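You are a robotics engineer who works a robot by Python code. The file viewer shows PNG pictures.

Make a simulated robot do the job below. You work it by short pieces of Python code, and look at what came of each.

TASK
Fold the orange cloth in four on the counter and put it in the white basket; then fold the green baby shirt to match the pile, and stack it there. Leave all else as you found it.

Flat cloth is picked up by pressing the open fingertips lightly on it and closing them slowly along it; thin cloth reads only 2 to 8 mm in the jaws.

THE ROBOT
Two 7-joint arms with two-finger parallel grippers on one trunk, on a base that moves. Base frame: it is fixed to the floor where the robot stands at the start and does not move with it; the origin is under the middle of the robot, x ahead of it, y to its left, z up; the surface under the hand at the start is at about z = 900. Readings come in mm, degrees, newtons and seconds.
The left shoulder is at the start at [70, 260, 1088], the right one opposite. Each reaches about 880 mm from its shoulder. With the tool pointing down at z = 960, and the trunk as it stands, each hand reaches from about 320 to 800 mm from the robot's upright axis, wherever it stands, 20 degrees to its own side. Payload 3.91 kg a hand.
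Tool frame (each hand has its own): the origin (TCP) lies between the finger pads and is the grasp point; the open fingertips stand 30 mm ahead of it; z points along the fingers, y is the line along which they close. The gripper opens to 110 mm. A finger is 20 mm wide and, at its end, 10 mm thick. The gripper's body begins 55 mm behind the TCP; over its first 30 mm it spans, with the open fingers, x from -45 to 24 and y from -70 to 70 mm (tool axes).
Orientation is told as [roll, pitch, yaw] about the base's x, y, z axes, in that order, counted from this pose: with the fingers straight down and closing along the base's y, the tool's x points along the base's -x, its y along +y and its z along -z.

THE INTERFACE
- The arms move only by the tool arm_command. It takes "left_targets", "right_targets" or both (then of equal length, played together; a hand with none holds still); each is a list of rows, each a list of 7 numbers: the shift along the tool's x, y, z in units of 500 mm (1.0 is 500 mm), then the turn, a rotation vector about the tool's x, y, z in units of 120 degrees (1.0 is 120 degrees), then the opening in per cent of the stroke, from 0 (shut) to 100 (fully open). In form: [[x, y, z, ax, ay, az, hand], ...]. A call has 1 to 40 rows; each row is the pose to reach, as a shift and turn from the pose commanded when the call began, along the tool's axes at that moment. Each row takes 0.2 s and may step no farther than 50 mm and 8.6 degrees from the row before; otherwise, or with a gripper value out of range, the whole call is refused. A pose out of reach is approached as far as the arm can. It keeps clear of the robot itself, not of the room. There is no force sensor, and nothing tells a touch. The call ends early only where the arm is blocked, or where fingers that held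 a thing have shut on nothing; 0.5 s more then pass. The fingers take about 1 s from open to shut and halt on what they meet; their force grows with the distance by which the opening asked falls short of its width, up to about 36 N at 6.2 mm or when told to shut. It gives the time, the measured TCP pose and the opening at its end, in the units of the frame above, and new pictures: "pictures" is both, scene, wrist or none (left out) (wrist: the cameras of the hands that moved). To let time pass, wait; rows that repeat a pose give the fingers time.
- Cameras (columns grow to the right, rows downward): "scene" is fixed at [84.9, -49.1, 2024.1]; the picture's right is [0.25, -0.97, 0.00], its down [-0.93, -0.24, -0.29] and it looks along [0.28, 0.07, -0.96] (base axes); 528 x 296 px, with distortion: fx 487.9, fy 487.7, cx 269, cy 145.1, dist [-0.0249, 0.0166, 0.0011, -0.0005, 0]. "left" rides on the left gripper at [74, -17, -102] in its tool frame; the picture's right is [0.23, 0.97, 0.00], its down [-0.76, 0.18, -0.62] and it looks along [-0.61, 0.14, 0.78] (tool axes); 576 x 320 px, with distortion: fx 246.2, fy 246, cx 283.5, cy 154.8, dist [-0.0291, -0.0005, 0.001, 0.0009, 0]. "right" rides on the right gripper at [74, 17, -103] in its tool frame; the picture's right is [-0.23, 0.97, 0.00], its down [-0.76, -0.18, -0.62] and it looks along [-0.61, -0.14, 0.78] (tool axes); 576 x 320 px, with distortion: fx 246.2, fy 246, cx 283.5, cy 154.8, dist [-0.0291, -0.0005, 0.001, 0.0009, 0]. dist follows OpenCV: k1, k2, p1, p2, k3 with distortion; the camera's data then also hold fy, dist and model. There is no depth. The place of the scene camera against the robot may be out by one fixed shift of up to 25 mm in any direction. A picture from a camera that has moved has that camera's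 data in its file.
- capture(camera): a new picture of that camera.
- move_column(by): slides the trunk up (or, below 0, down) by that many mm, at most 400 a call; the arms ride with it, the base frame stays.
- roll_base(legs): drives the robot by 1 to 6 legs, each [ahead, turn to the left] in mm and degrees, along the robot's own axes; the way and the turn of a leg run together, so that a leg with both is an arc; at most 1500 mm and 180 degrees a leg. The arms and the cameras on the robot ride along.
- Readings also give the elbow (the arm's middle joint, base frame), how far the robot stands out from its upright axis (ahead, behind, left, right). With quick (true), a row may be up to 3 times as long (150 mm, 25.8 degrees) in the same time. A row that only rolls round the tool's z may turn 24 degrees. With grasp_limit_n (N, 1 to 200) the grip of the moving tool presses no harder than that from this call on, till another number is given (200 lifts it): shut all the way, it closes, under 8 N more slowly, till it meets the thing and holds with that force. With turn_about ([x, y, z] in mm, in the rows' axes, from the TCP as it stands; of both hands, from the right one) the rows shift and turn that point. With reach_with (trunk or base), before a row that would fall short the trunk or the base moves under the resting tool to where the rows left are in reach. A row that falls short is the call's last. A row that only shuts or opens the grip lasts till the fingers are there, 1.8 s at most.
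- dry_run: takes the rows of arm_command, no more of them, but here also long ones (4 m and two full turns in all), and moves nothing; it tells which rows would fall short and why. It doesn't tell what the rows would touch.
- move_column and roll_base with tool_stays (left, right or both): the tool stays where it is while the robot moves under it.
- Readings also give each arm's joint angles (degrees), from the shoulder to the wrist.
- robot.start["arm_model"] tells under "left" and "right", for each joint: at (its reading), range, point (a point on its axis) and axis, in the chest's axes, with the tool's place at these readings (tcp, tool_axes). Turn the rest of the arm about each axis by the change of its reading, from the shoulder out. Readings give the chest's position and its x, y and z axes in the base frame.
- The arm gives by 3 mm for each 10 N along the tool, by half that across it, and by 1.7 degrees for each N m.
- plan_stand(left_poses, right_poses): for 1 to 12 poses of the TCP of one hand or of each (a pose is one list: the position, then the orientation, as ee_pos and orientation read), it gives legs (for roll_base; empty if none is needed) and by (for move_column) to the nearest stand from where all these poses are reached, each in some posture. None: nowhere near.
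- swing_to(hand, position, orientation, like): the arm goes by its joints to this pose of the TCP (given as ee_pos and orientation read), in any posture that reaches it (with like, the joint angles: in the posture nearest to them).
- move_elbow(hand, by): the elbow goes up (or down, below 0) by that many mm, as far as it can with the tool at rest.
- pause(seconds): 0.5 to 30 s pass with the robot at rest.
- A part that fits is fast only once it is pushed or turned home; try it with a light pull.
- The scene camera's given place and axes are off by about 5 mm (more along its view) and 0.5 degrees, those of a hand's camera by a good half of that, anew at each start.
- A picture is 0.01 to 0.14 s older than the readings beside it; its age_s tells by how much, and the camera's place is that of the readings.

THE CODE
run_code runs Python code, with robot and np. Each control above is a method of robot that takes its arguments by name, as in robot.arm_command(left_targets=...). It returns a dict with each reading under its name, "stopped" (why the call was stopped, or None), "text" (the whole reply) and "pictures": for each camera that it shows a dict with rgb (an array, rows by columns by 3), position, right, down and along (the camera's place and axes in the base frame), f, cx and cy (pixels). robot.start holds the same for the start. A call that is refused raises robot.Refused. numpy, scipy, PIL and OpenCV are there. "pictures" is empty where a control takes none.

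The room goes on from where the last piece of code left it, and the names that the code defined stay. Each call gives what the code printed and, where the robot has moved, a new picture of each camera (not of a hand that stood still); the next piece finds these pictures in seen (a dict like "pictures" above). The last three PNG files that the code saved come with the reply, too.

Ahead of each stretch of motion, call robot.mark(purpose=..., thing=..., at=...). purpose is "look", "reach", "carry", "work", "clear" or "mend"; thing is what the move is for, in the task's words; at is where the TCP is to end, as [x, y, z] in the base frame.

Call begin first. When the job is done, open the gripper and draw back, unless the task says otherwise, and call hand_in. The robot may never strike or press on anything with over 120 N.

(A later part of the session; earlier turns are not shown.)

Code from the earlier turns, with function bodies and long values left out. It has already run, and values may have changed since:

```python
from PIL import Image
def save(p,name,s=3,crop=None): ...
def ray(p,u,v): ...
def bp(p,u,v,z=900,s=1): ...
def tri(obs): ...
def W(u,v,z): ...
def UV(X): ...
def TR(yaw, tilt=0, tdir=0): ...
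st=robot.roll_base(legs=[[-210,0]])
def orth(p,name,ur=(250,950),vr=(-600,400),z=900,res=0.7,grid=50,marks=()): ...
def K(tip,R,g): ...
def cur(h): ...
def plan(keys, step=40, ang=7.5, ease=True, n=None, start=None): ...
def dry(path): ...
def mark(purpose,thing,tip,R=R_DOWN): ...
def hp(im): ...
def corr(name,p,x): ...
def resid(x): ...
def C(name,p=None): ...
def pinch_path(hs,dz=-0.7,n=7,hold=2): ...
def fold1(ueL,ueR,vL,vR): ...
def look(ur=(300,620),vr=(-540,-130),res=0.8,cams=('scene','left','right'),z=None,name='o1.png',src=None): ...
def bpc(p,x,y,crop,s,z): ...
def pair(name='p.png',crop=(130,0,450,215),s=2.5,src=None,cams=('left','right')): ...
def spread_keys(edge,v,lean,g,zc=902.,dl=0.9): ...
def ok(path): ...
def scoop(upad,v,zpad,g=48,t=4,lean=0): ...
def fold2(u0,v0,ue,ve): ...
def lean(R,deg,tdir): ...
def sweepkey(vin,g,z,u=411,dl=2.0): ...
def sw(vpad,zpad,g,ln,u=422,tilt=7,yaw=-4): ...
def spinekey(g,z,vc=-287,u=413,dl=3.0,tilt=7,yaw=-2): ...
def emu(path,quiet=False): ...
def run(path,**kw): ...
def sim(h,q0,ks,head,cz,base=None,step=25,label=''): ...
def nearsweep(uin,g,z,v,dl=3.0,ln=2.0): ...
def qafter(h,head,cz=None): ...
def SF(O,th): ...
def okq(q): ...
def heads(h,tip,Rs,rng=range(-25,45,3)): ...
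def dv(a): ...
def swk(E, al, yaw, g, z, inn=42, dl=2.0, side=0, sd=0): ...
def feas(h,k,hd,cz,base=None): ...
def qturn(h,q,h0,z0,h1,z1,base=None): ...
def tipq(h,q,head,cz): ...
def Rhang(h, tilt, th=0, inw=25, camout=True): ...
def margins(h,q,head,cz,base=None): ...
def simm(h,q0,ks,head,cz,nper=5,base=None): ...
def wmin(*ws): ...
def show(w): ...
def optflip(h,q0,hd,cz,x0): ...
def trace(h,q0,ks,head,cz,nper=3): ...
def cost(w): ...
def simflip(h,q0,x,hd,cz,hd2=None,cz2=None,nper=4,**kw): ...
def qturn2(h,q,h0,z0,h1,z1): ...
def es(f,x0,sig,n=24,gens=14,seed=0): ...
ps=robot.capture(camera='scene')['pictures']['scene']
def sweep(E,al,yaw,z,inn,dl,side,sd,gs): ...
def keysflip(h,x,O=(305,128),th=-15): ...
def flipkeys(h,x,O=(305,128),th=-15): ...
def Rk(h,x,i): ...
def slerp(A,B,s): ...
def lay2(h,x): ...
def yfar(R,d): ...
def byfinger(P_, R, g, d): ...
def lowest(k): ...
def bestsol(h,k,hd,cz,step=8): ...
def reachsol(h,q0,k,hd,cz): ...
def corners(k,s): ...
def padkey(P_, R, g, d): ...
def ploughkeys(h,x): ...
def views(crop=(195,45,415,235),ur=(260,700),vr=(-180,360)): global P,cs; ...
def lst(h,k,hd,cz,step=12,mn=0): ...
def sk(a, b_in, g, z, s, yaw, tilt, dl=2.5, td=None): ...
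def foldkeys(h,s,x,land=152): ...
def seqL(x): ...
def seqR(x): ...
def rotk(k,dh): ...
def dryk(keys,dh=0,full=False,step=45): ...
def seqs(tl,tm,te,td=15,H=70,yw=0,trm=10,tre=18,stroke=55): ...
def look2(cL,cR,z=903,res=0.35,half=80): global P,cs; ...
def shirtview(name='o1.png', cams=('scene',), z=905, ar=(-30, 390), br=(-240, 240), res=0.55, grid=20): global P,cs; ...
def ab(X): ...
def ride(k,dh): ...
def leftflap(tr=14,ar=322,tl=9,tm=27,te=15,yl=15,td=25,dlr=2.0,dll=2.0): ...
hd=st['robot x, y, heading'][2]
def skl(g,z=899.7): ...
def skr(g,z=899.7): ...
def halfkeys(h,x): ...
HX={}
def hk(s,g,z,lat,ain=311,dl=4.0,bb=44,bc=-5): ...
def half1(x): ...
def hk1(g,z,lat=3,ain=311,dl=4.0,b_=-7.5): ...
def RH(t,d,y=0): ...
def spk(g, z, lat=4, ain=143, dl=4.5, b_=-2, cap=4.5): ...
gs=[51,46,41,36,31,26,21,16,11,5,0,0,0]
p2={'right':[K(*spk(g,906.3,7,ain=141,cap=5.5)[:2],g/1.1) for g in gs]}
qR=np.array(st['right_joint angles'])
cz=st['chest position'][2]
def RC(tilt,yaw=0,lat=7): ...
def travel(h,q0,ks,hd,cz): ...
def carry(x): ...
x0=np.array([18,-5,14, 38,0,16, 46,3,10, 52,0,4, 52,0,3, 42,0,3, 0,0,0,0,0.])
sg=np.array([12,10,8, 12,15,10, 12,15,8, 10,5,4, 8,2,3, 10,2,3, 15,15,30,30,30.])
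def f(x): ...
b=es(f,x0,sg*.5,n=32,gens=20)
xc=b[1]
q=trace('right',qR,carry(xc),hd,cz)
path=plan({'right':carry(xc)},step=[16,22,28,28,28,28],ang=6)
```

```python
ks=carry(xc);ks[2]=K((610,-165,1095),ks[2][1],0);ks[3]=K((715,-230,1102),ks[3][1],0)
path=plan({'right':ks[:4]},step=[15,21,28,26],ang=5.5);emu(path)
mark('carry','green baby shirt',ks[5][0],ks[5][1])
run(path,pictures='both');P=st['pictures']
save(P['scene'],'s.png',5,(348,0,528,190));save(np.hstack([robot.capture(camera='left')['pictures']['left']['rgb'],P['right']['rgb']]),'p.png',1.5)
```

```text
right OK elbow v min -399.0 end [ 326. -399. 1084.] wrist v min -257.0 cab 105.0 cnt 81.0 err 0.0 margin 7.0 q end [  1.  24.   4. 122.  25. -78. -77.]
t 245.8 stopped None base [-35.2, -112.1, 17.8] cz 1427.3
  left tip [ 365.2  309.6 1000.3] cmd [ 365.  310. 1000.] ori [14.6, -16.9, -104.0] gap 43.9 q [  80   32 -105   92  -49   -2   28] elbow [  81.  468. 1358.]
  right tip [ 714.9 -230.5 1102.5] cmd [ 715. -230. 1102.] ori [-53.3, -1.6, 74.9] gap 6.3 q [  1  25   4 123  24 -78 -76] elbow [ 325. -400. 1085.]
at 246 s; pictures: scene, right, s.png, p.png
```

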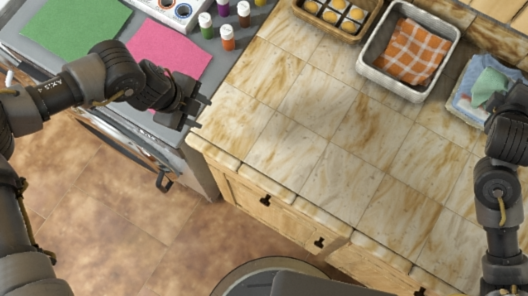

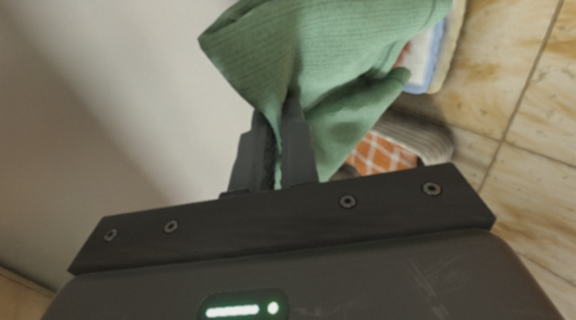

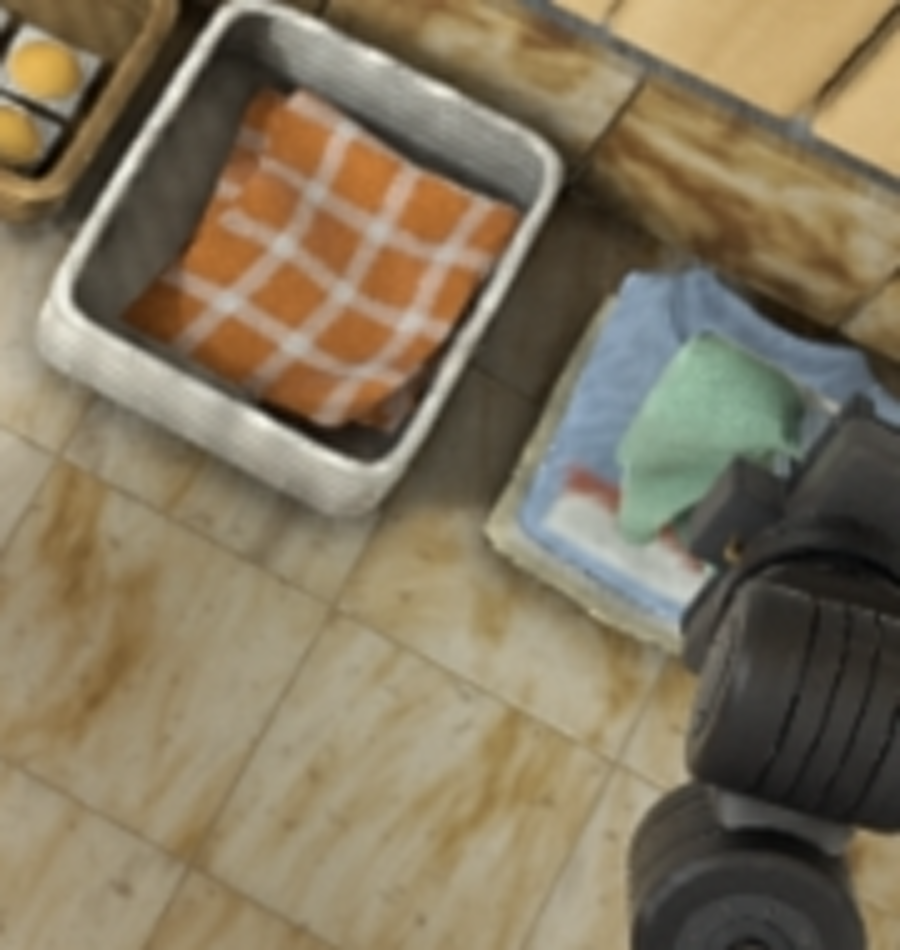

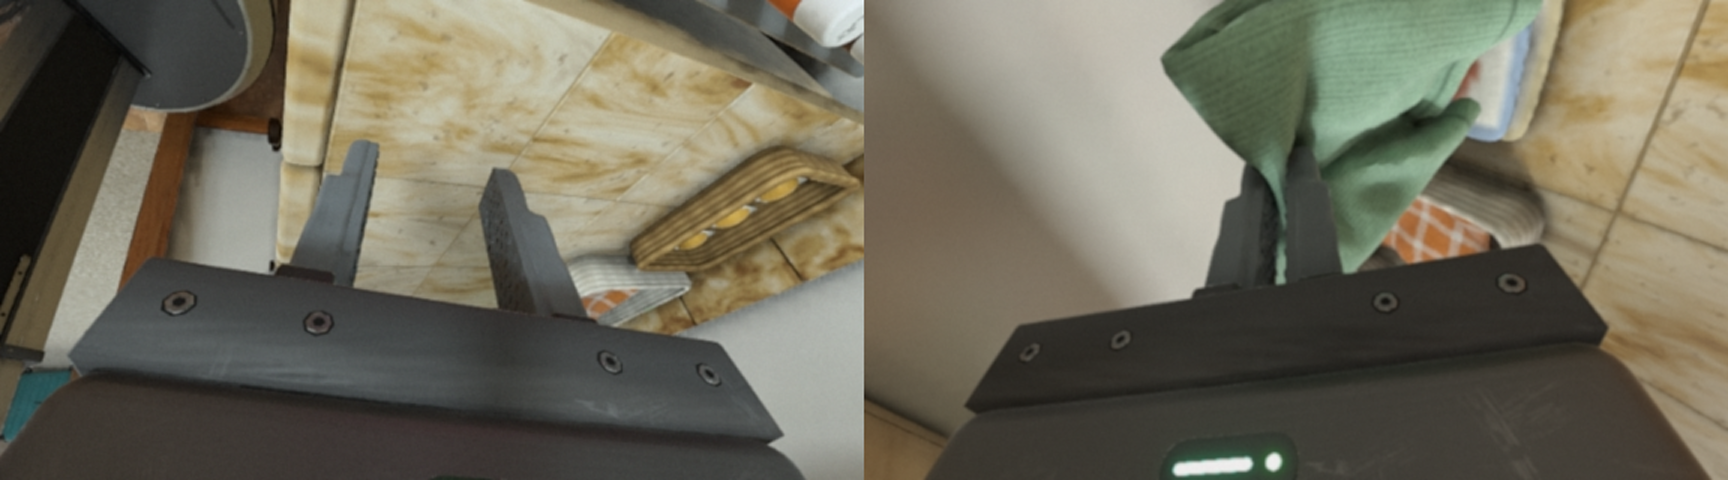

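```python
P={c:robot.capture(camera=c)['pictures'][c] for c in ('scene','right')};cs={c:C(c,P[c]) for c in P}
X,e=tri([(cs['scene'],474.5,107.5),(cs['right'],406,72)]);print('left hem corner',UV(X).round(),np.round(e,1))
print('cam',UV(cs['right']['position']).round())
def atdist(p,px,ctr,d):
    o=np.array(p['position']);r=ray(p,*px);c=W(*ctr)-o;t=r@c;h=d*d-(c@c-t*t)
    return [UV(o+r*(t+s*np.sqrt(h))).round() for s in(-1,1)] if h>0 else None
print('right hem corner',atdist(cs['right'],(448,3),cur('right')[0],125),'right spine corner',atdist(cs['right'],(199,40),cur('right')[0],72))
save(P['right'],'r.png',3,(150,0,500,220))
a=orth(C('scene',ps),None,(660,920),(-360,-110),936,0.4,20);b_=orth(cs['scene'],None,(660,920),(-360,-110),936,0.4,20)
Image.fromarray(np.hstack([a,b_])).save('o1.png')
```

```text
left hem corner [ 704. -207.  980.] [0.8 0.8]
cam [ 594. -314. 1164.]
right hem corner [array([ 614., -301., 1121.]), array([ 675., -263.,  988.])] right spine corner [array([ 697., -292., 1134.]), array([ 768., -277., 1114.])]
at 247 s; pictures: r.png, o1.png
```

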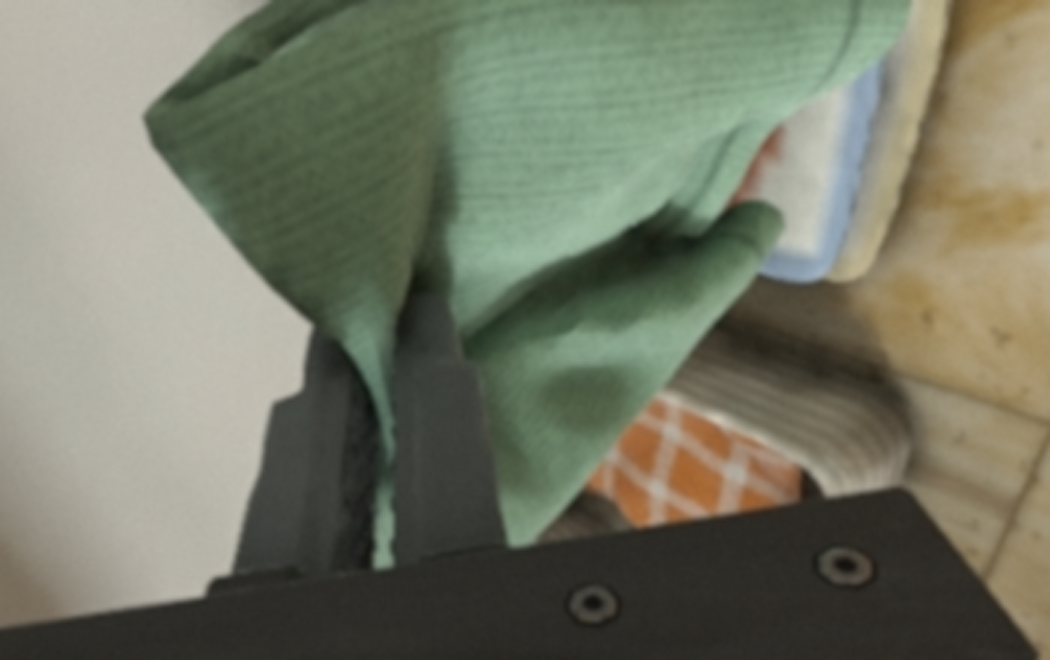

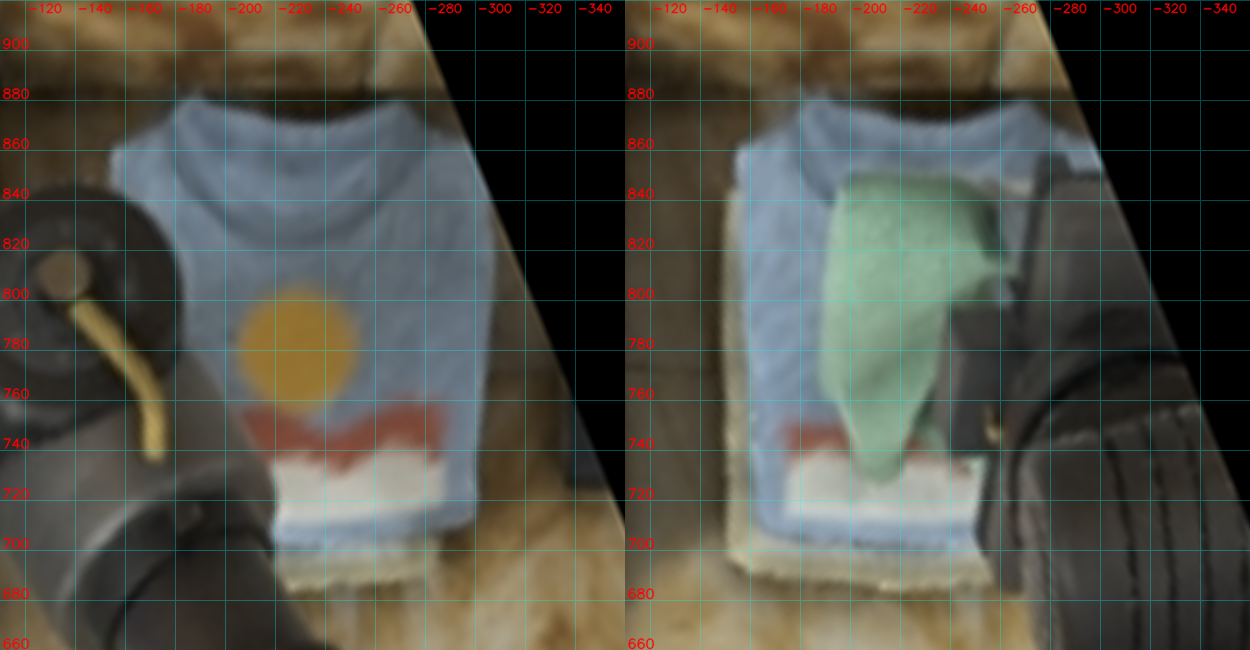

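```python
qR=np.array(st['right_joint angles'])
for tl in (15,22,30,38):
    print('tilt',tl)
    trace('right',qR,[K((765,-230,1095),RC(tl,0,4),0),K((830,-230,1080),RC(tl+3,0,4),0),K((790,-230,1020),RC(tl,0,4),0),K((745,-230,962),RC(tl,0,4),0)],hd,cz)
```

```text
tilt 15
   right [ 765. -230. 1095.] [  32.   18.   21.   93.   12. -114.  -93.] elbow [ 450. -272. 1138.] cab:-6 J6:1 err:15 cnt:18
   right [ 830. -230. 1080.] [  38.   19.   22.   77.   11. -101.  -95.] elbow [ 478. -261. 1165.] cab:-5 J6:3 err:15 cam:24
   right [ 790. -230. 1020.] [  31.   15.   24.   81.   12. -100.  -96.] elbow [ 441. -262. 1131.] cab:0 J6:14 err:15 cam:25
   right [ 745. -230.  962.] [ 23.  10.  26.  86.  13. -95. -97.] elbow [ 389. -262. 1096.] cab:14 err:15 J6:16 J2:21
tilt 22
   right [ 765. -230. 1095.] [  28.   16.   21.   99.   13. -108.  -93.] elbow [ 430. -276. 1122.] cab:-4 J6:7 err:15 cnt:18
   right [ 830. -230. 1080.] [ 34.  17.  23.  84.  12. -96. -96.] elbow [ 458. -261. 1146.] cab:-3 J6:8 err:15 cam:24
   right [ 790. -230. 1020.] [ 27.  13.  25.  87.  13. -94. -97.] elbow [ 418. -261. 1114.] cab:3 err:15 J6:19 J2:25
   right [ 745. -230.  962.] [ 19.   8.  27.  91.  13. -89. -98.] elbow [ 365. -260. 1084.] err:15 cab:16 J2:18 cnt:21
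tilt 30
   right [ 765. -230. 1095.] [  23.   14.   22.  104.   14. -101.  -94.] elbow [ 406. -279. 1105.] cab:-1 J6:14 err:15 cnt:18
   right [ 830. -230. 1080.] [ 30.  14.  24.  90.  12. -89. -97.] elbow [ 434. -260. 1126.] cab:0 err:15 J6:15 cam:25
   right [ 790. -230. 1020.] [ 23.  10.  26.  92.  13. -87. -98.] elbow [ 392. -259. 1098.] cab:6 err:15 J2:21 cnt:25
   right [ 745. -230.  962.] [ 16.   5.  29.  95.  12. -80. -99.] elbow [ 336. -254. 1073.] J2:15 err:15 cnt:18 cab:20
tilt 38
   right [ 765. -230. 1095.] [ 19.  12.  23. 108.  13. -93. -94.] elbow [ 379. -280. 1090.] cab:4 err:15 cnt:17 wall:19
   right [ 830. -230. 1080.] [ 26.  11.  27.  94.  11. -81. -97.] elbow [ 408. -256. 1108.] cab:4 err:15 J2:22 cnt:23
   right [ 790. -230. 1020.] [ 20.   7.  28.  96.  11. -78. -98.] elbow [ 365. -254. 1084.] cab:11 err:15 J2:17 cnt:21
   right [ 745. -230.  962.] [ 13.   1.  31.  98.   9. -71. -99.] elbow [ 308. -247. 1064.] J2:11 err:15 cnt:16 cab:24
at 247 s; pictures: none, as the robot has not moved
```

```python
path=plan({'right':[K((770,-230,1090),RC(31,0,5),0)]},step=14,ang=4.5);emu(path)
run(path,pictures='both');P=st['pictures'];cs={c:C(c,P[c]) for c in P}
save(P['scene'],'s.png',6,(408,0,528,150));save(P['right'],'r.png',3,(120,0,500,220))
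```

```text
right OK elbow v min -372.0 end [ 402. -269. 1103.] wrist v min -254.0 cab 30.0 cnt 95.0 err 0.0 margin 16.0 q end [ 24.  13.  24. 103.  12. -99. -95.]
t 248.4 stopped None base [-35.2, -112.1, 17.8] cz 1427.3
  left tip [ 365.3  309.8 1000.2] cmd [ 365.  310. 1000.] ori [14.6, -16.9, -103.9] gap 43.9 q [  80   32 -105   92  -49   -2   28] elbow [  81.  468. 1358.]
  right tip [ 769.7 -229.9 1090.8] cmd [ 770. -230. 1090.] ori [-31.3, -4.1, 75.8] gap 6.3 q [ 24  13  24 104  14 -99 -96] elbow [ 402. -270. 1103.]
at 248 s; pictures: scene, right, s.png, r.png
```

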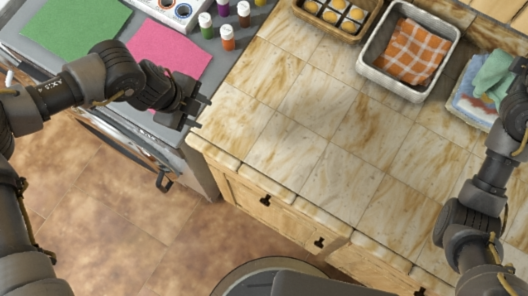

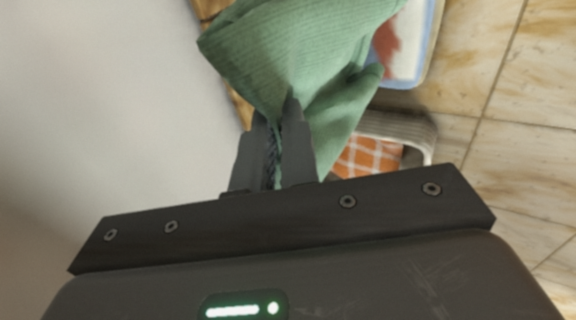

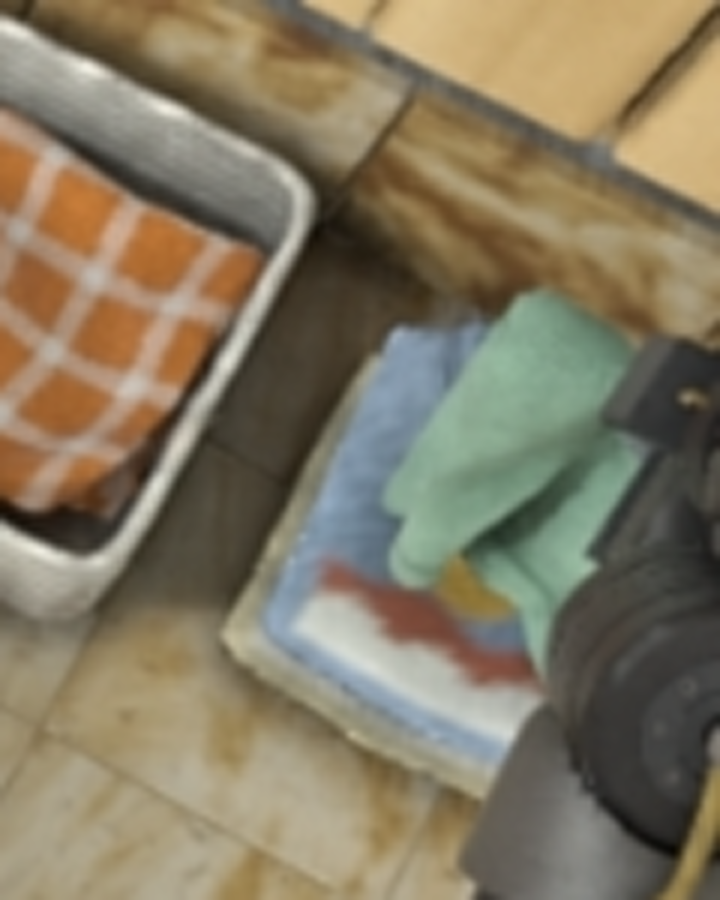

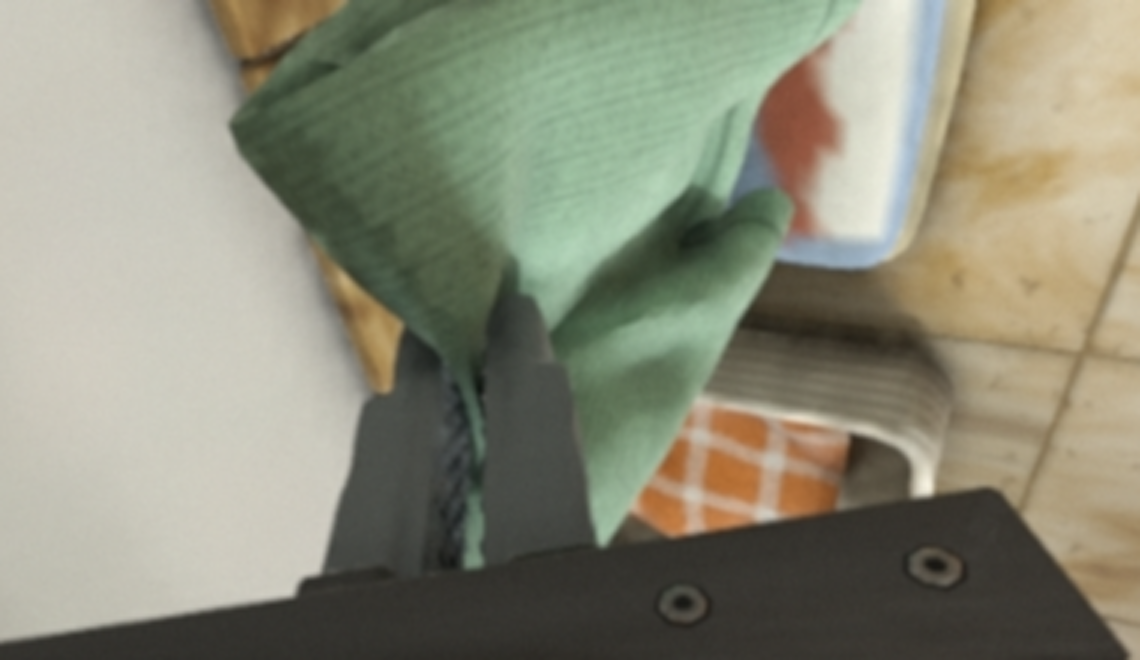

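```python
P={c:robot.capture(camera=c)['pictures'][c] for c in ('scene','right')};cs={c:C(c,P[c]) for c in P}
for nm,s_,r_ in (('left hem corner',(476.3,96.5),(381.5,66)),('hem middle',(486.5,91),(358,68)),('hem right of middle',(495,102),(372,33))):
    X,e=tri([(cs['scene'],*s_),(cs['right'],*r_)]);print(nm,UV(X).round(),np.round(e,1))
print('cam',UV(cs['right']['position']).round())
for z in (965,975): print(z,'scene right edge pt',UV(bp(cs['scene'],498.5,111,z)).round(),'left shoulder',UV(bp(cs['scene'],472.5,83,z)).round(),'right cam hem edge top',UV(bp(cs['right'],405,1,z)).round())
ims=[np.hstack([orth(cs[c],None,(690,870),(-320,-150),z,0.35,20) for c in ('scene','right')]) for z in (968,)]
Image.fromarray(np.vstack(ims)).save('o1.png')
```

```text
left hem corner [ 737. -202.  969.] [1.6 1.6]
hem middle [ 750. -212.  992.] [0. 0.]
hem right of middle [ 739. -240.  987.] [0.9 0.9]
cam [ 683. -320. 1190.]
965 scene right edge pt [ 735. -262.  965.] left shoulder [ 768. -180.  965.] right cam hem edge top [ 721. -255.  965.]
975 scene right edge pt [ 729. -259.  975.] left shoulder [ 762. -179.  975.] right cam hem edge top [ 720. -258.  975.]
at 249 s; pictures: o1.png
```

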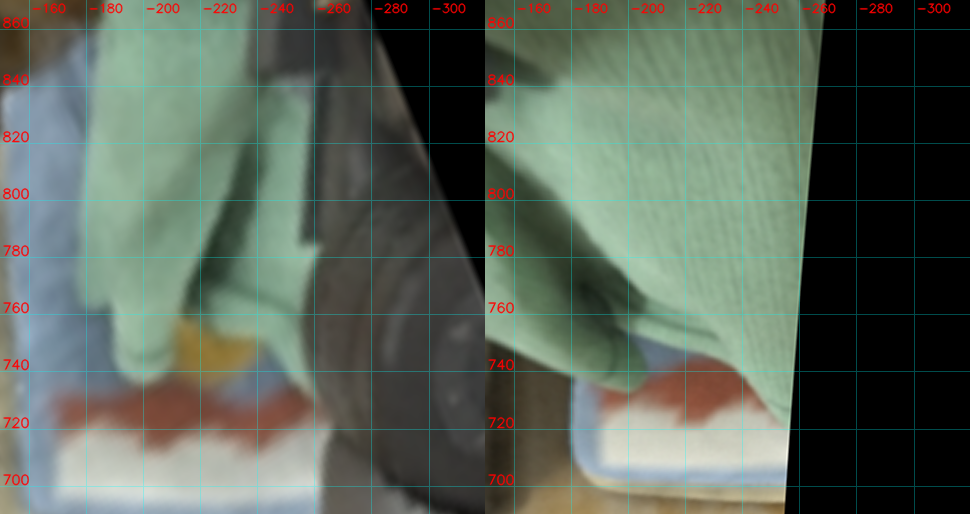

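```python
def RP(tilt,yaw=0,lat=5): return lean(TR(90+yaw,lat,90),tilt,0)
ks=[K((835,-230,1090),RP(33,-8),0),K((868,-230,1082),RP(35,-12),0),K((858,-230,1064),RP(34,-12),0),K((836,-230,1038),RP(33,-10),0)]
trace('right',np.array(st['right_joint angles']),ks,hd,cz)
path=plan({'right':ks},step=[16,10,7,9],ang=4.5);emu(path)
run(path,pictures='both');P=st['pictures'];cs={c:C(c,P[c]) for c in P}
save(P['scene'],'s.png',6,(408,0,528,150));save(P['right'],'r.png',3,(120,0,500,220))
```

```text
right [ 835. -230. 1090.] [ 32.  14.  25.  89.  15. -90. -93.] elbow [ 441. -254. 1132.] cab:1 err:15 J6:17 J2:24
   right [ 868. -230. 1082.] [ 35.  14.  27.  81.  16. -83. -92.] elbow [ 456. -243. 1146.] cab:3 err:15 cam:24 J6:26
   right [ 858. -230. 1064.] [ 34.  13.  28.  81.  16. -82. -92.] elbow [ 446. -243. 1138.] cab:6 err:15 cam:24 J2:26
   right [ 836. -230. 1038.] [ 30.  11.  29.  84.  15. -82. -94.] elbow [ 424. -243. 1121.] cab:10 err:15 J2:23 cam:24
right OK elbow v min -268.0 end [ 424. -243. 1121.] wrist v min -249.0 cab 31.0 cnt 131.0 err 0.0 margin 17.0 q end [ 30.  11.  29.  84.  15. -82. -94.]
t 252.5 stopped None base [-35.2, -112.1, 17.8] cz 1427.3
  left tip [ 365.1  309.7 1000.4] cmd [ 365.  310. 1000.] ori [14.6, -16.9, -104.0] gap 43.9 q [  80   32 -105   92  -49   -2   28] elbow [  81.  468. 1358.]
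  right tip [ 835.9 -230.4 1038.5] cmd [ 836. -230. 1038.] ori [-32.1, -9.4, 67.1] gap 6.3 q [ 30  11  28  84  13 -82 -92] elbow [ 424. -246. 1121.]
at 252 s; pictures: scene, right, s.png, r.png
```

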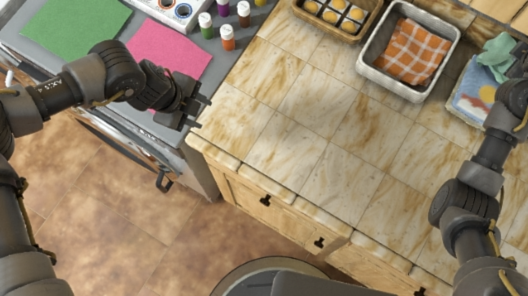

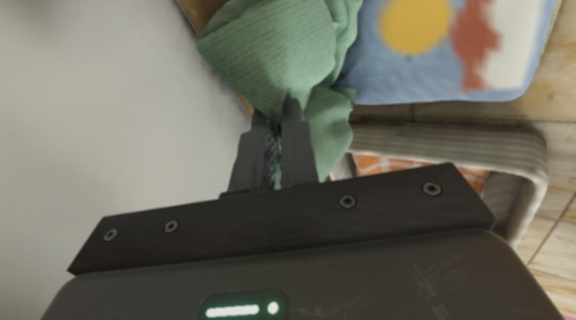

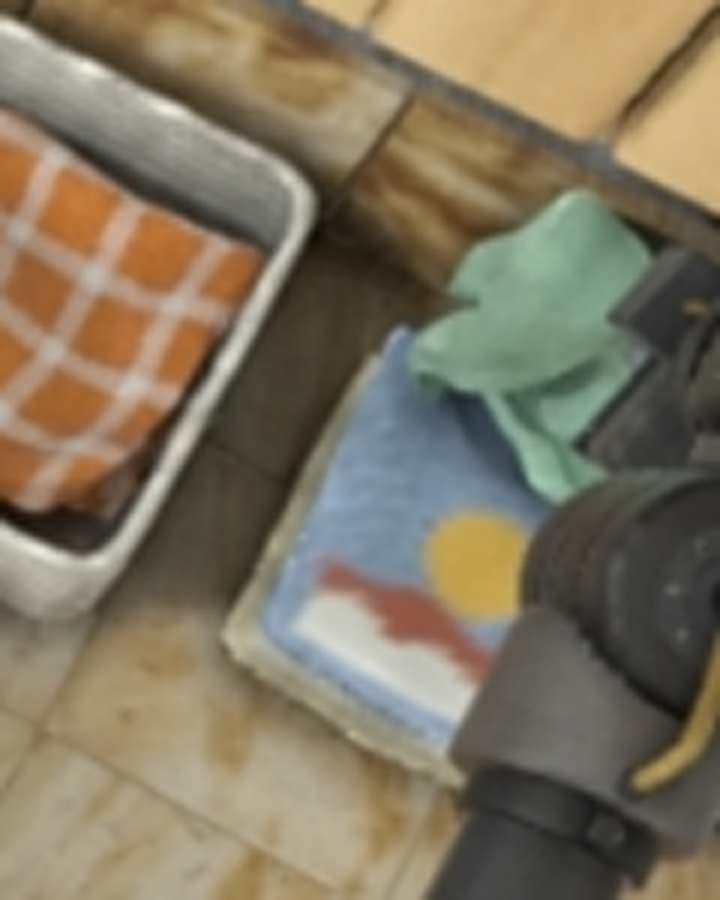

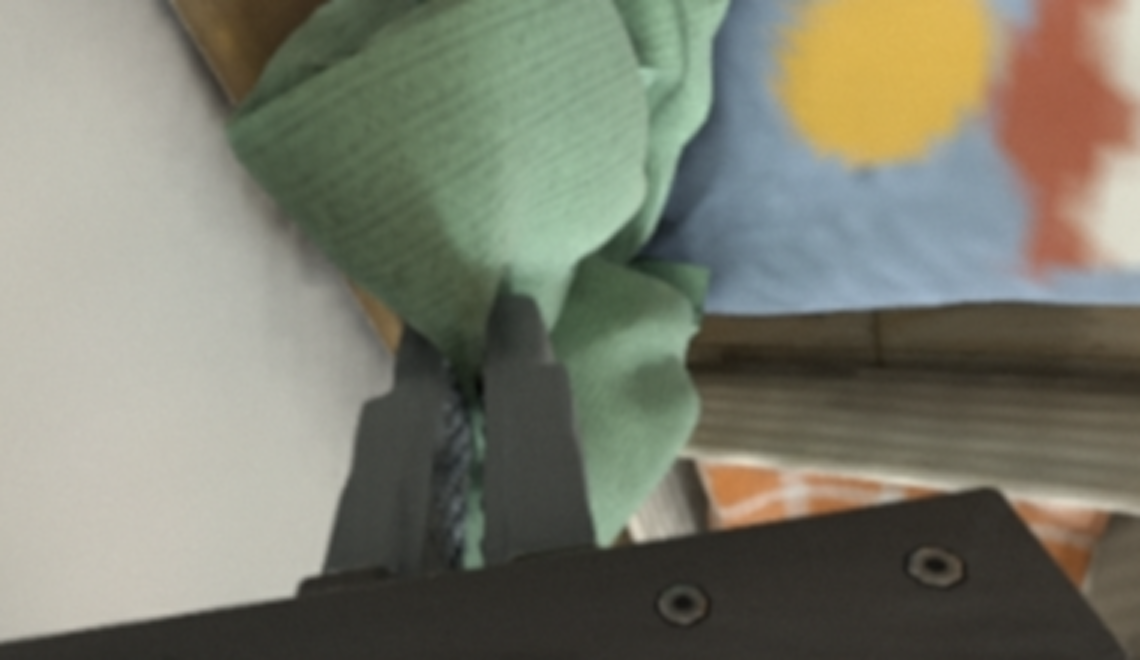

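```python
ks=[K((800,-230,1030),RP(36,-5),0),K((762,-230,1008),RP(40,0),0)]
path=plan({'right':ks},step=[12,12],ang=4.5);emu(path)
run(path,pictures='both');P=st['pictures'];cs={c:C(c,P[c]) for c in P}
save(P['scene'],'s.png',6,(408,0,528,150));save(P['right'],'r.png',3,(120,0,500,220))
```

```text
right OK elbow v min -247.0 end [ 329. -244. 1071.] wrist v min -249.0 cab 87.0 cnt 96.0 err 0.0 margin 26.0 q end [ 16.   3.  32. 101.   7. -75. -99.]
t 257.3 stopped None base [-35.2, -112.1, 17.8] cz 1427.4
  left tip [ 365.3  309.7 1000.4] cmd [ 365.  310. 1000.] ori [14.6, -16.9, -104.0] gap 43.9 q [  80   32 -105   92  -49   -2   28] elbow [  81.  468. 1359.]
  right tip [ 761.2 -230.5 1008.7] cmd [ 762. -230. 1008.] ori [-40.0, -3.8, 76.3] gap 6.3 q [  16    2   32  101    8  -76 -100] elbow [ 329. -241. 1072.]
at 257 s; pictures: scene, right, s.png, r.png
```

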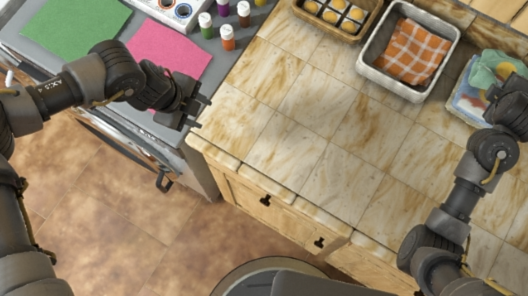

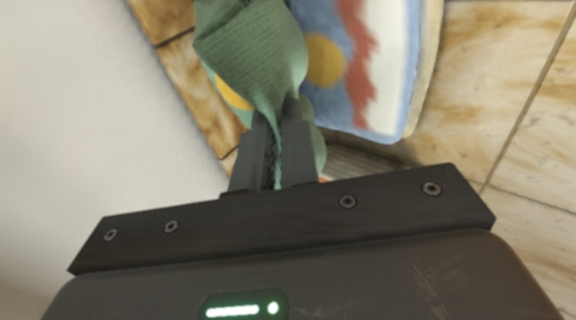

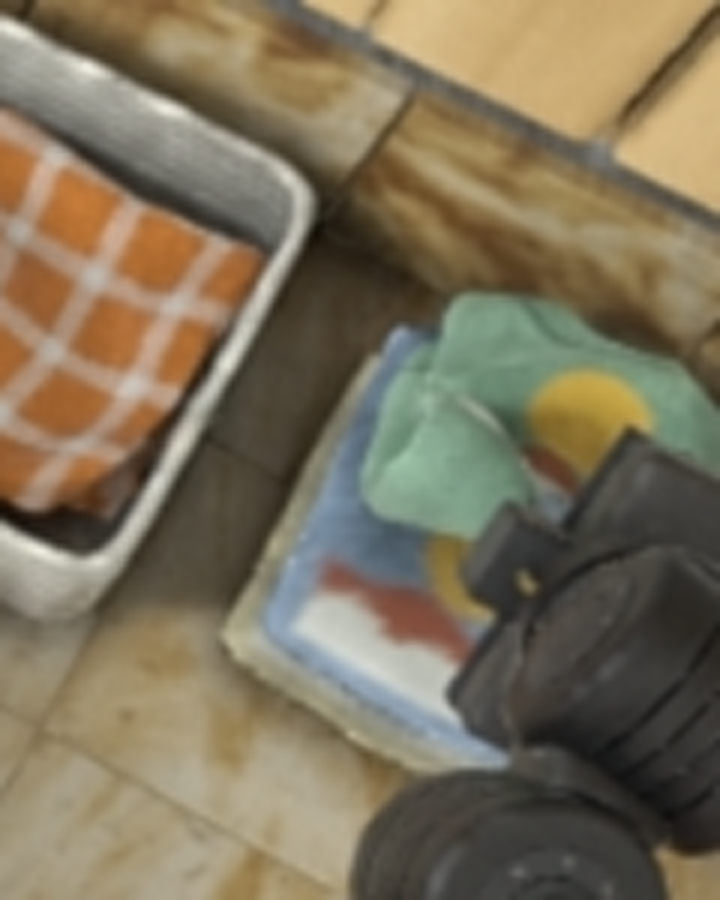

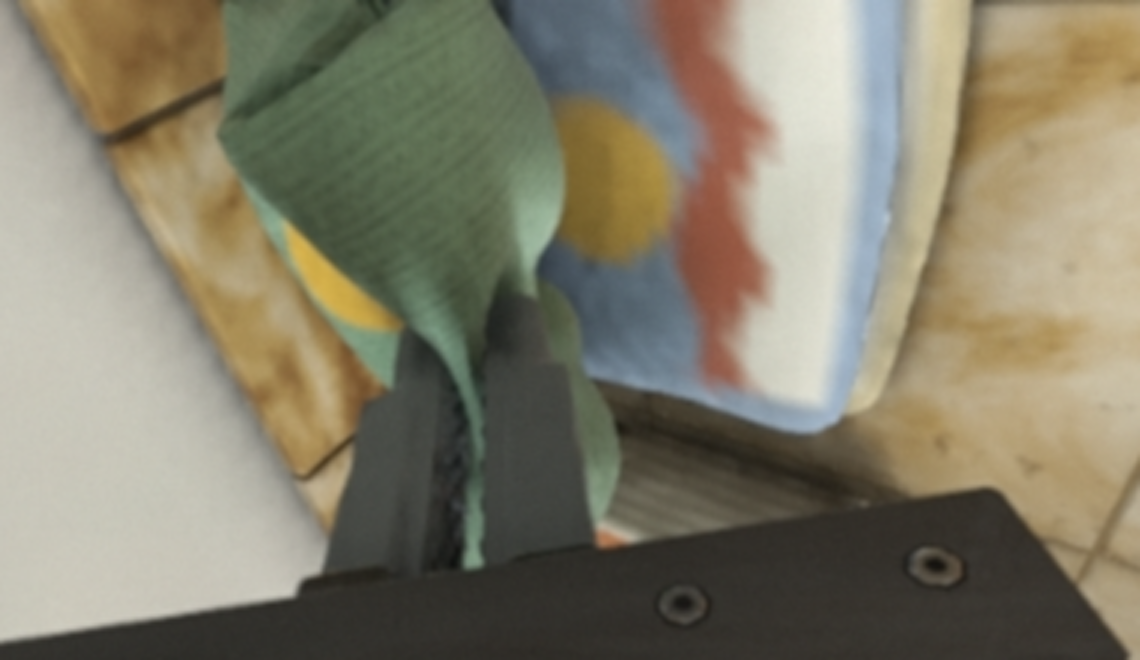

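```python
P={c:robot.capture(camera=c)['pictures'][c] for c in ('scene','right')};cs={c:C(c,P[c]) for c in P}
Image.fromarray(np.hstack([orth(cs['scene'],None,(660,920),(-330,-120),z,0.4,20) for z in (945,975)])).save('o1.png')
save(P['right'],'r.png',2.2)
```

```text
at 259 s; pictures: o1.png, r.png
```

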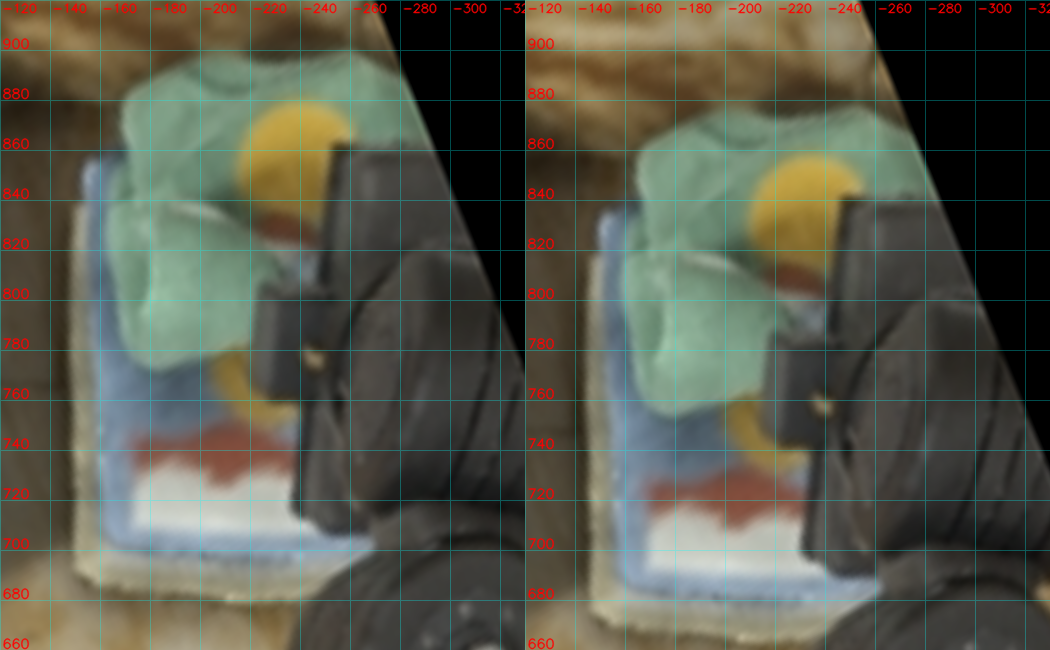

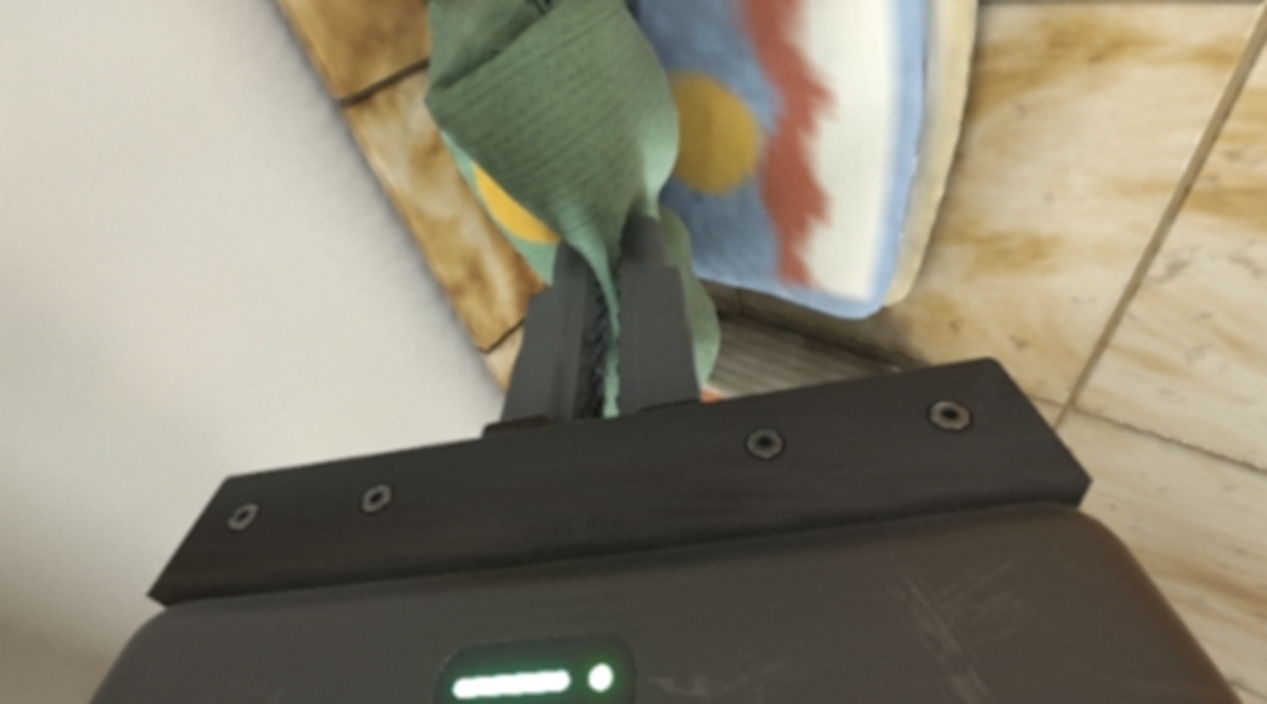

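```python
ks=[K((742,-230,1045),RP(42,0),0),K((728,-230,1112),RP(42,0),0)]
trace('right',np.array(st['right_joint angles']),ks,hd,cz)
path=plan({'right':ks},step=[12,15],ang=4.5);emu(path)
mark('mend','green baby shirt',ks[-1][0],ks[-1][1])
run(path,pictures='both');P=st['pictures'];cs={c:C(c,P[c]) for c in P}
save(P['scene'],'s.png',6,(408,0,528,150));save(P['right'],'r.png',3,(120,0,500,220))
```

```text
right [ 742. -230. 1045.] [ 13.   3.  29. 110.  11. -81. -99.] elbow [ 319. -255. 1067.] J2:12 err:15 cnt:17 cab:20
   right [ 728. -230. 1112.] [ 14.  10.  23. 119.  13. -94. -93.] elbow [ 348. -286. 1075.] cab:6 J2:14 err:15 cnt:17
right OK elbow v min -287.0 end [ 348. -287. 1076.] wrist v min -249.0 cab 47.0 cnt 92.0 err 0.0 margin 21.0 q end [ 14.  10.  23. 119.  13. -94. -93.]
t 261.2 stopped None base [-35.2, -112.1, 17.8] cz 1427.5
  left tip [ 365.2  309.6 1000.4] cmd [ 365.  310. 1000.] ori [14.6, -16.9, -104.0] gap 43.9 q [  80   32 -105   92  -49   -2   28] elbow [  81.  468. 1359.]
  right tip [ 728.  -230.2 1112.4] cmd [ 728. -230. 1112.] ori [-41.8, -3.7, 76.4] gap 6.3 q [ 14  11  22 119  14 -94 -94] elbow [ 349. -289. 1076.]
at 261 s; pictures: scene, right, s.png, r.png
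```

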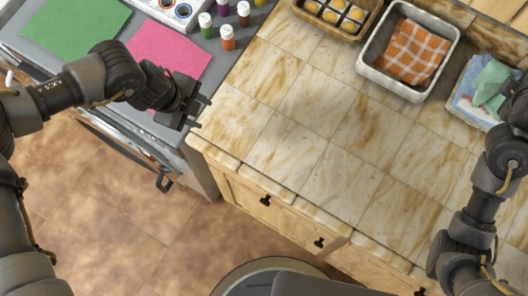

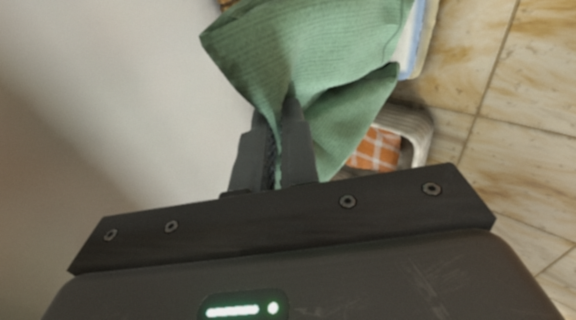

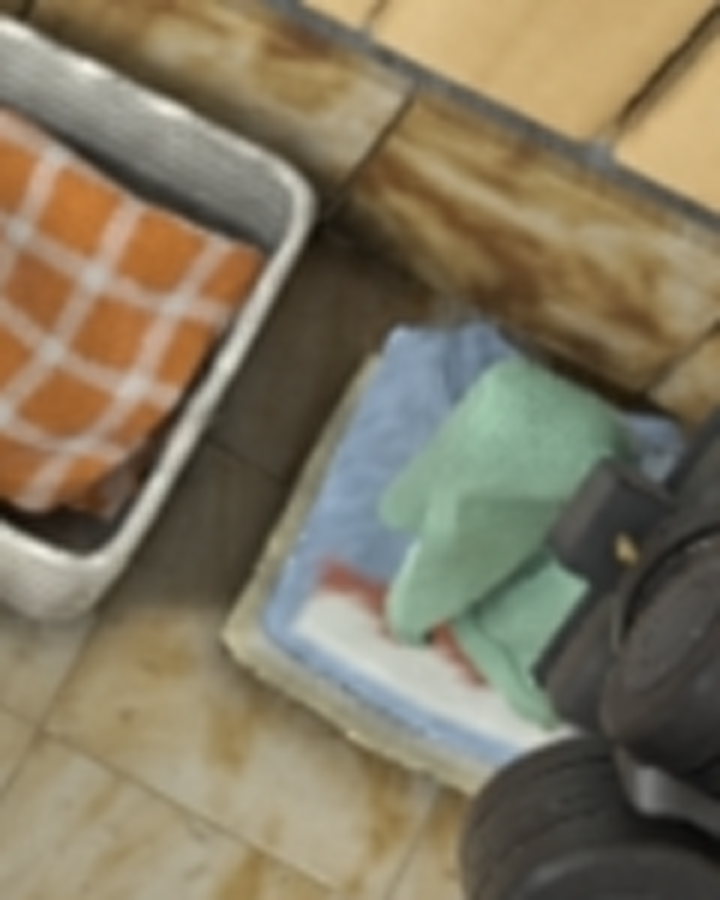

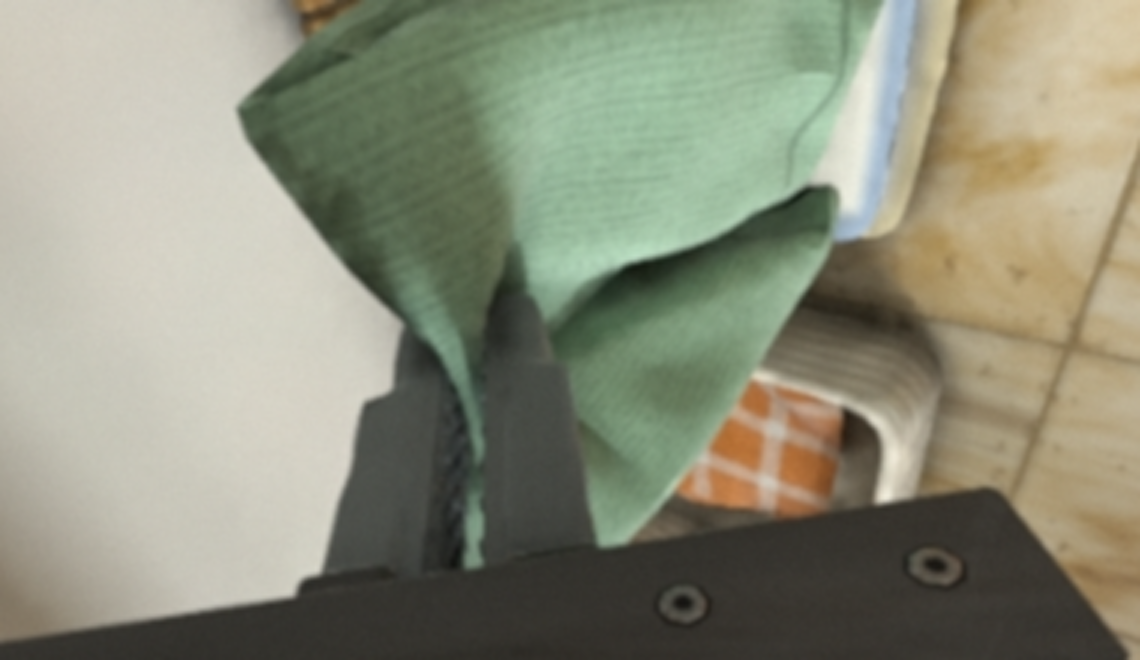

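```python
qR=np.array(st['right_joint angles'])
def layc(v0,ax,x):
    d=dv(ax);P0=np.array([640,v0]);R=lambda i:lean(TR(90+ax+x[2*i+1],5,90+ax),x[2*i],ax)
    pt=lambda s,z:(*(P0-d*s),z)
    return [K((655,(v0-230)/2,1108),R(0),0),K(pt(0,1068),R(1),0),K(pt(50,1035),R(2),0),K(pt(115,995),R(3),0),K(pt(185,938),R(4),0),K(pt(205,928),R(4),0)]
for v0,ax in ((-100,0),(-40,0),(-40,12),(10,12)):
    x0=np.array([44,-5, 40,-10, 38,-10, 34,-5, 28,0.]);sg=np.tile([10,5],5)
    def f(x):
        T,w=travel('right',qR,layc(v0,ax,x),hd,cz);return 3*cost(w)+np.sum(((x-x0)/sg)**2)+T/5
    b=es(f,x0,sg*.6,n=20,gens=8);HX[v0,ax]=b[1];print(v0,ax,round(b[0]),b[1].round());trace('right',qR,layc(v0,ax,b[1]),hd,cz)
```

```text
-100 0 50 [ 45.  -6.  41. -12.  37. -10.  33.  -3.  20.   6.]
   right [ 655. -165. 1108.] [  5.  27.  -4. 130.   6. -95. -46.] elbow [ 349. -393. 1091.] cam:7 cab:7 J4:12 wall:13
   right [ 640. -100. 1068.] [ 11.  28. -18. 123.  -1. -96. -21.] elbow [ 380. -375. 1101.] cam:6 wall:13 J4:13 err:15
   right [ 590. -100. 1035.] [  7.  29. -23. 126.  -2. -97. -16.] elbow [ 362. -392. 1097.] cam:5 wall:13 err:15 J4:16
   right [ 525. -100.  995.] [  3.  31. -30. 128.  -6. -98. -10.] elbow [ 346. -412. 1096.] cam:4 wall:8 J4:14 err:15
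   right [ 455. -100.  938.] [ -6.  22. -26. 126.   0. -97. -31.] elbow [ 267. -400. 1069.] cam:4 wall:8 J4:14 err:15
   right [ 435. -100.  928.] [ -6.  24. -31. 126.  -3. -96. -22.] elbow [ 276. -413. 1075.] cam:5 wall:8 err:15 J4:16
-40 0 59 [ 44.  -5.  40. -10.  38. -10.  34.  -5.  28.   0.]
   right [ 655. -135. 1108.] [ 10.  29. -11. 128.   4. -97. -40.] elbow [ 376. -386. 1102.] cam:5 cab:7 J4:14 wall:15
   right [ 640.  -40. 1068.] [ 21.  26. -29. 116.  -2. -99. -16.] elbow [ 414. -332. 1113.] cam:3 err:15 J4:16 wall:16
   right [ 590.  -40. 1035.] [  18.   29.  -37.  119.   -3. -100.   -6.] elbow [ 406. -351. 1111.] cam:2 err:15 J6:15 J4:23
   right [525. -40. 995.] [  15.   29.  -44.  122.   -6. -101.   -0.] elbow [ 391. -361. 1104.] cam:1 J6:14 err:15 J4:20
   right [455. -40. 938.] [ 12.  28. -52. 120.  -8. -98.   5.] elbow [ 368. -367. 1093.] cam:1 J6:14 err:15 wall:20
   right [435. -40. 928.] [ 13.  29. -57. 120. -10. -99.  12.] elbow [ 375. -365. 1096.] cam:3 err:15 J6:16 wall:20
-40 12 34 [ 45.  -6.  40. -14.  38. -12.  32.  -1.  21.   7.]
   right [ 655. -135. 1108.] [  7.   8.   9. 128.  11. -93. -81.] elbow [ 300. -290. 1060.] cab:7 J4:14 cnt:15 err:15
   right [ 640.  -40. 1068.] [ 14.  18. -15. 118.   4. -92. -41.] elbow [ 361. -316. 1082.] cam:10 J4:14 err:15 cnt:15
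   right [ 591.  -50. 1035.] [  9.  24. -23. 123.   3. -91. -32.] elbow [ 351. -360. 1084.] cam:10 err:15 J4:19 cnt:20
   right [528. -64. 995.] [  2.  23. -25. 126.   1. -93. -37.] elbow [ 317. -381. 1076.] cam:9 err:15 wall:16 J4:16
   right [459. -78. 938.] [ -7.  17. -22. 124.   4. -94. -52.] elbow [ 247. -378. 1060.] cam:8 err:15 wall:16 J4:16
   right [439. -83. 928.] [ -8.  20. -27. 125.   2. -92. -44.] elbow [ 253. -399. 1067.] cam:8 wall:11 err:15 J4:17
10 12 30 [ 44.  -5.  40. -10.  38. -10.  34.  -5.  28.   0.]
   right [ 655. -110. 1108.] [  9.  12.   2. 127.   9. -93. -72.] elbow [ 323. -308. 1067.] cab:7 cam:14 err:15 J4:15
   right [ 640.   10. 1068.] [ 21.  19. -26. 113.   4. -92. -35.] elbow [ 396. -295. 1099.] cam:9 err:15 J4:16 cnt:18
   right [ 591.   -0. 1035.] [ 17.  24. -34. 117.   4. -93. -26.] elbow [ 389. -328. 1097.] cam:9 err:15 J6:22 cnt:24
   right [528. -14. 995.] [ 14.  27. -42. 121.   2. -94. -20.] elbow [ 379. -357. 1097.] cam:8 err:15 J6:21 J4:21
   right [459. -28. 938.] [ 10.  29. -50. 120.  -0. -92. -14.] elbow [ 362. -377. 1093.] cam:8 err:15 wall:17 J4:21
   right [439. -33. 928.] [ 13.  31. -58. 121.  -2. -91.  -5.] elbow [ 378. -381. 1102.] cam:10 err:15 wall:16 J4:21
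at 261 s; pictures: none, as the robot has not moved
```

```python
ax=12;d_=dv(ax);P0=np.array([632,-15.])
def RD(tilt,yaw=0,lat=5): return lean(TR(90+ax+yaw,lat,90+ax),tilt,ax)
def pt(s,z): return (*(P0-d_*s),z)
ks=[K((655,-150,1114),RD(44,-10),0),K(pt(0,1072),RD(42,-12),0),K(pt(50,1040),RD(40,-12),0),K(pt(115,1000),RD(38,-8),0)]
trace('right',qR,ks,hd,cz)
path=plan({'right':ks},step=[24,22,14,14],ang=5);emu(path)
mark('mend','green baby shirt',pt(205,930),RD(28))
run(path,pictures='both')
def vw(crop=(270,60,420,200)):
    global P,cs
    P={c:robot.capture(camera=c)['pictures'][c] for c in ('scene','right','left')};cs={c:C(c,P[c]) for c in P}
    save(P['scene'],'s.png',6,crop);save(np.hstack([P['left']['rgb'][40:200,180:460],P['right']['rgb'][0:160,150:430]]),'p.png',3)
vw()
```

```text
right [ 655. -150. 1114.] [  8.   6.  13. 130.  13. -95. -84.] elbow [ 298. -277. 1059.] cab:7 J4:12 cnt:15 err:15
   right [ 632.  -15. 1072.] [ 17.  22. -23. 118.  -2. -92. -29.] elbow [ 387. -322. 1096.] cam:9 J4:13 err:15 cnt:15
   right [ 583.  -25. 1040.] [ 14.  27. -32. 122.  -3. -92. -18.] elbow [ 385. -358. 1100.] cam:10 err:15 J4:20 wall:22
   right [ 520.  -39. 1000.] [ 15.  35. -48. 125.  -9. -93.   2.] elbow [ 405. -391. 1121.] cam:9 wall:13 err:15 J4:17
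right OK elbow v min -391.0 end [ 403. -391. 1120.] wrist v min -245.0 cab 52.0 cnt 85.0 err 0.0 margin 15.0 q end [ 15.  35. -47. 125. -11. -93.   2.]
t 266.3 stopped None base [-35.2, -112.1, 17.8] cz 1427.5
  left tip [ 365.1  309.8 1000.3] cmd [ 365.  310. 1000.] ori [14.6, -16.9, -104.0] gap 43.9 q [  80   32 -105   92  -49   -2   28] elbow [  81.  468. 1359.]
  right tip [ 519.5  -39.1 1000.4] cmd [ 519.5  -38.9 1000. ] ori [-37.5, -9.0, 81.8] gap 6.3 q [ 15  35 -47 125 -12 -92   3] elbow [ 403. -392. 1120.]
at 266 s; pictures: scene, right, s.png, p.png
```

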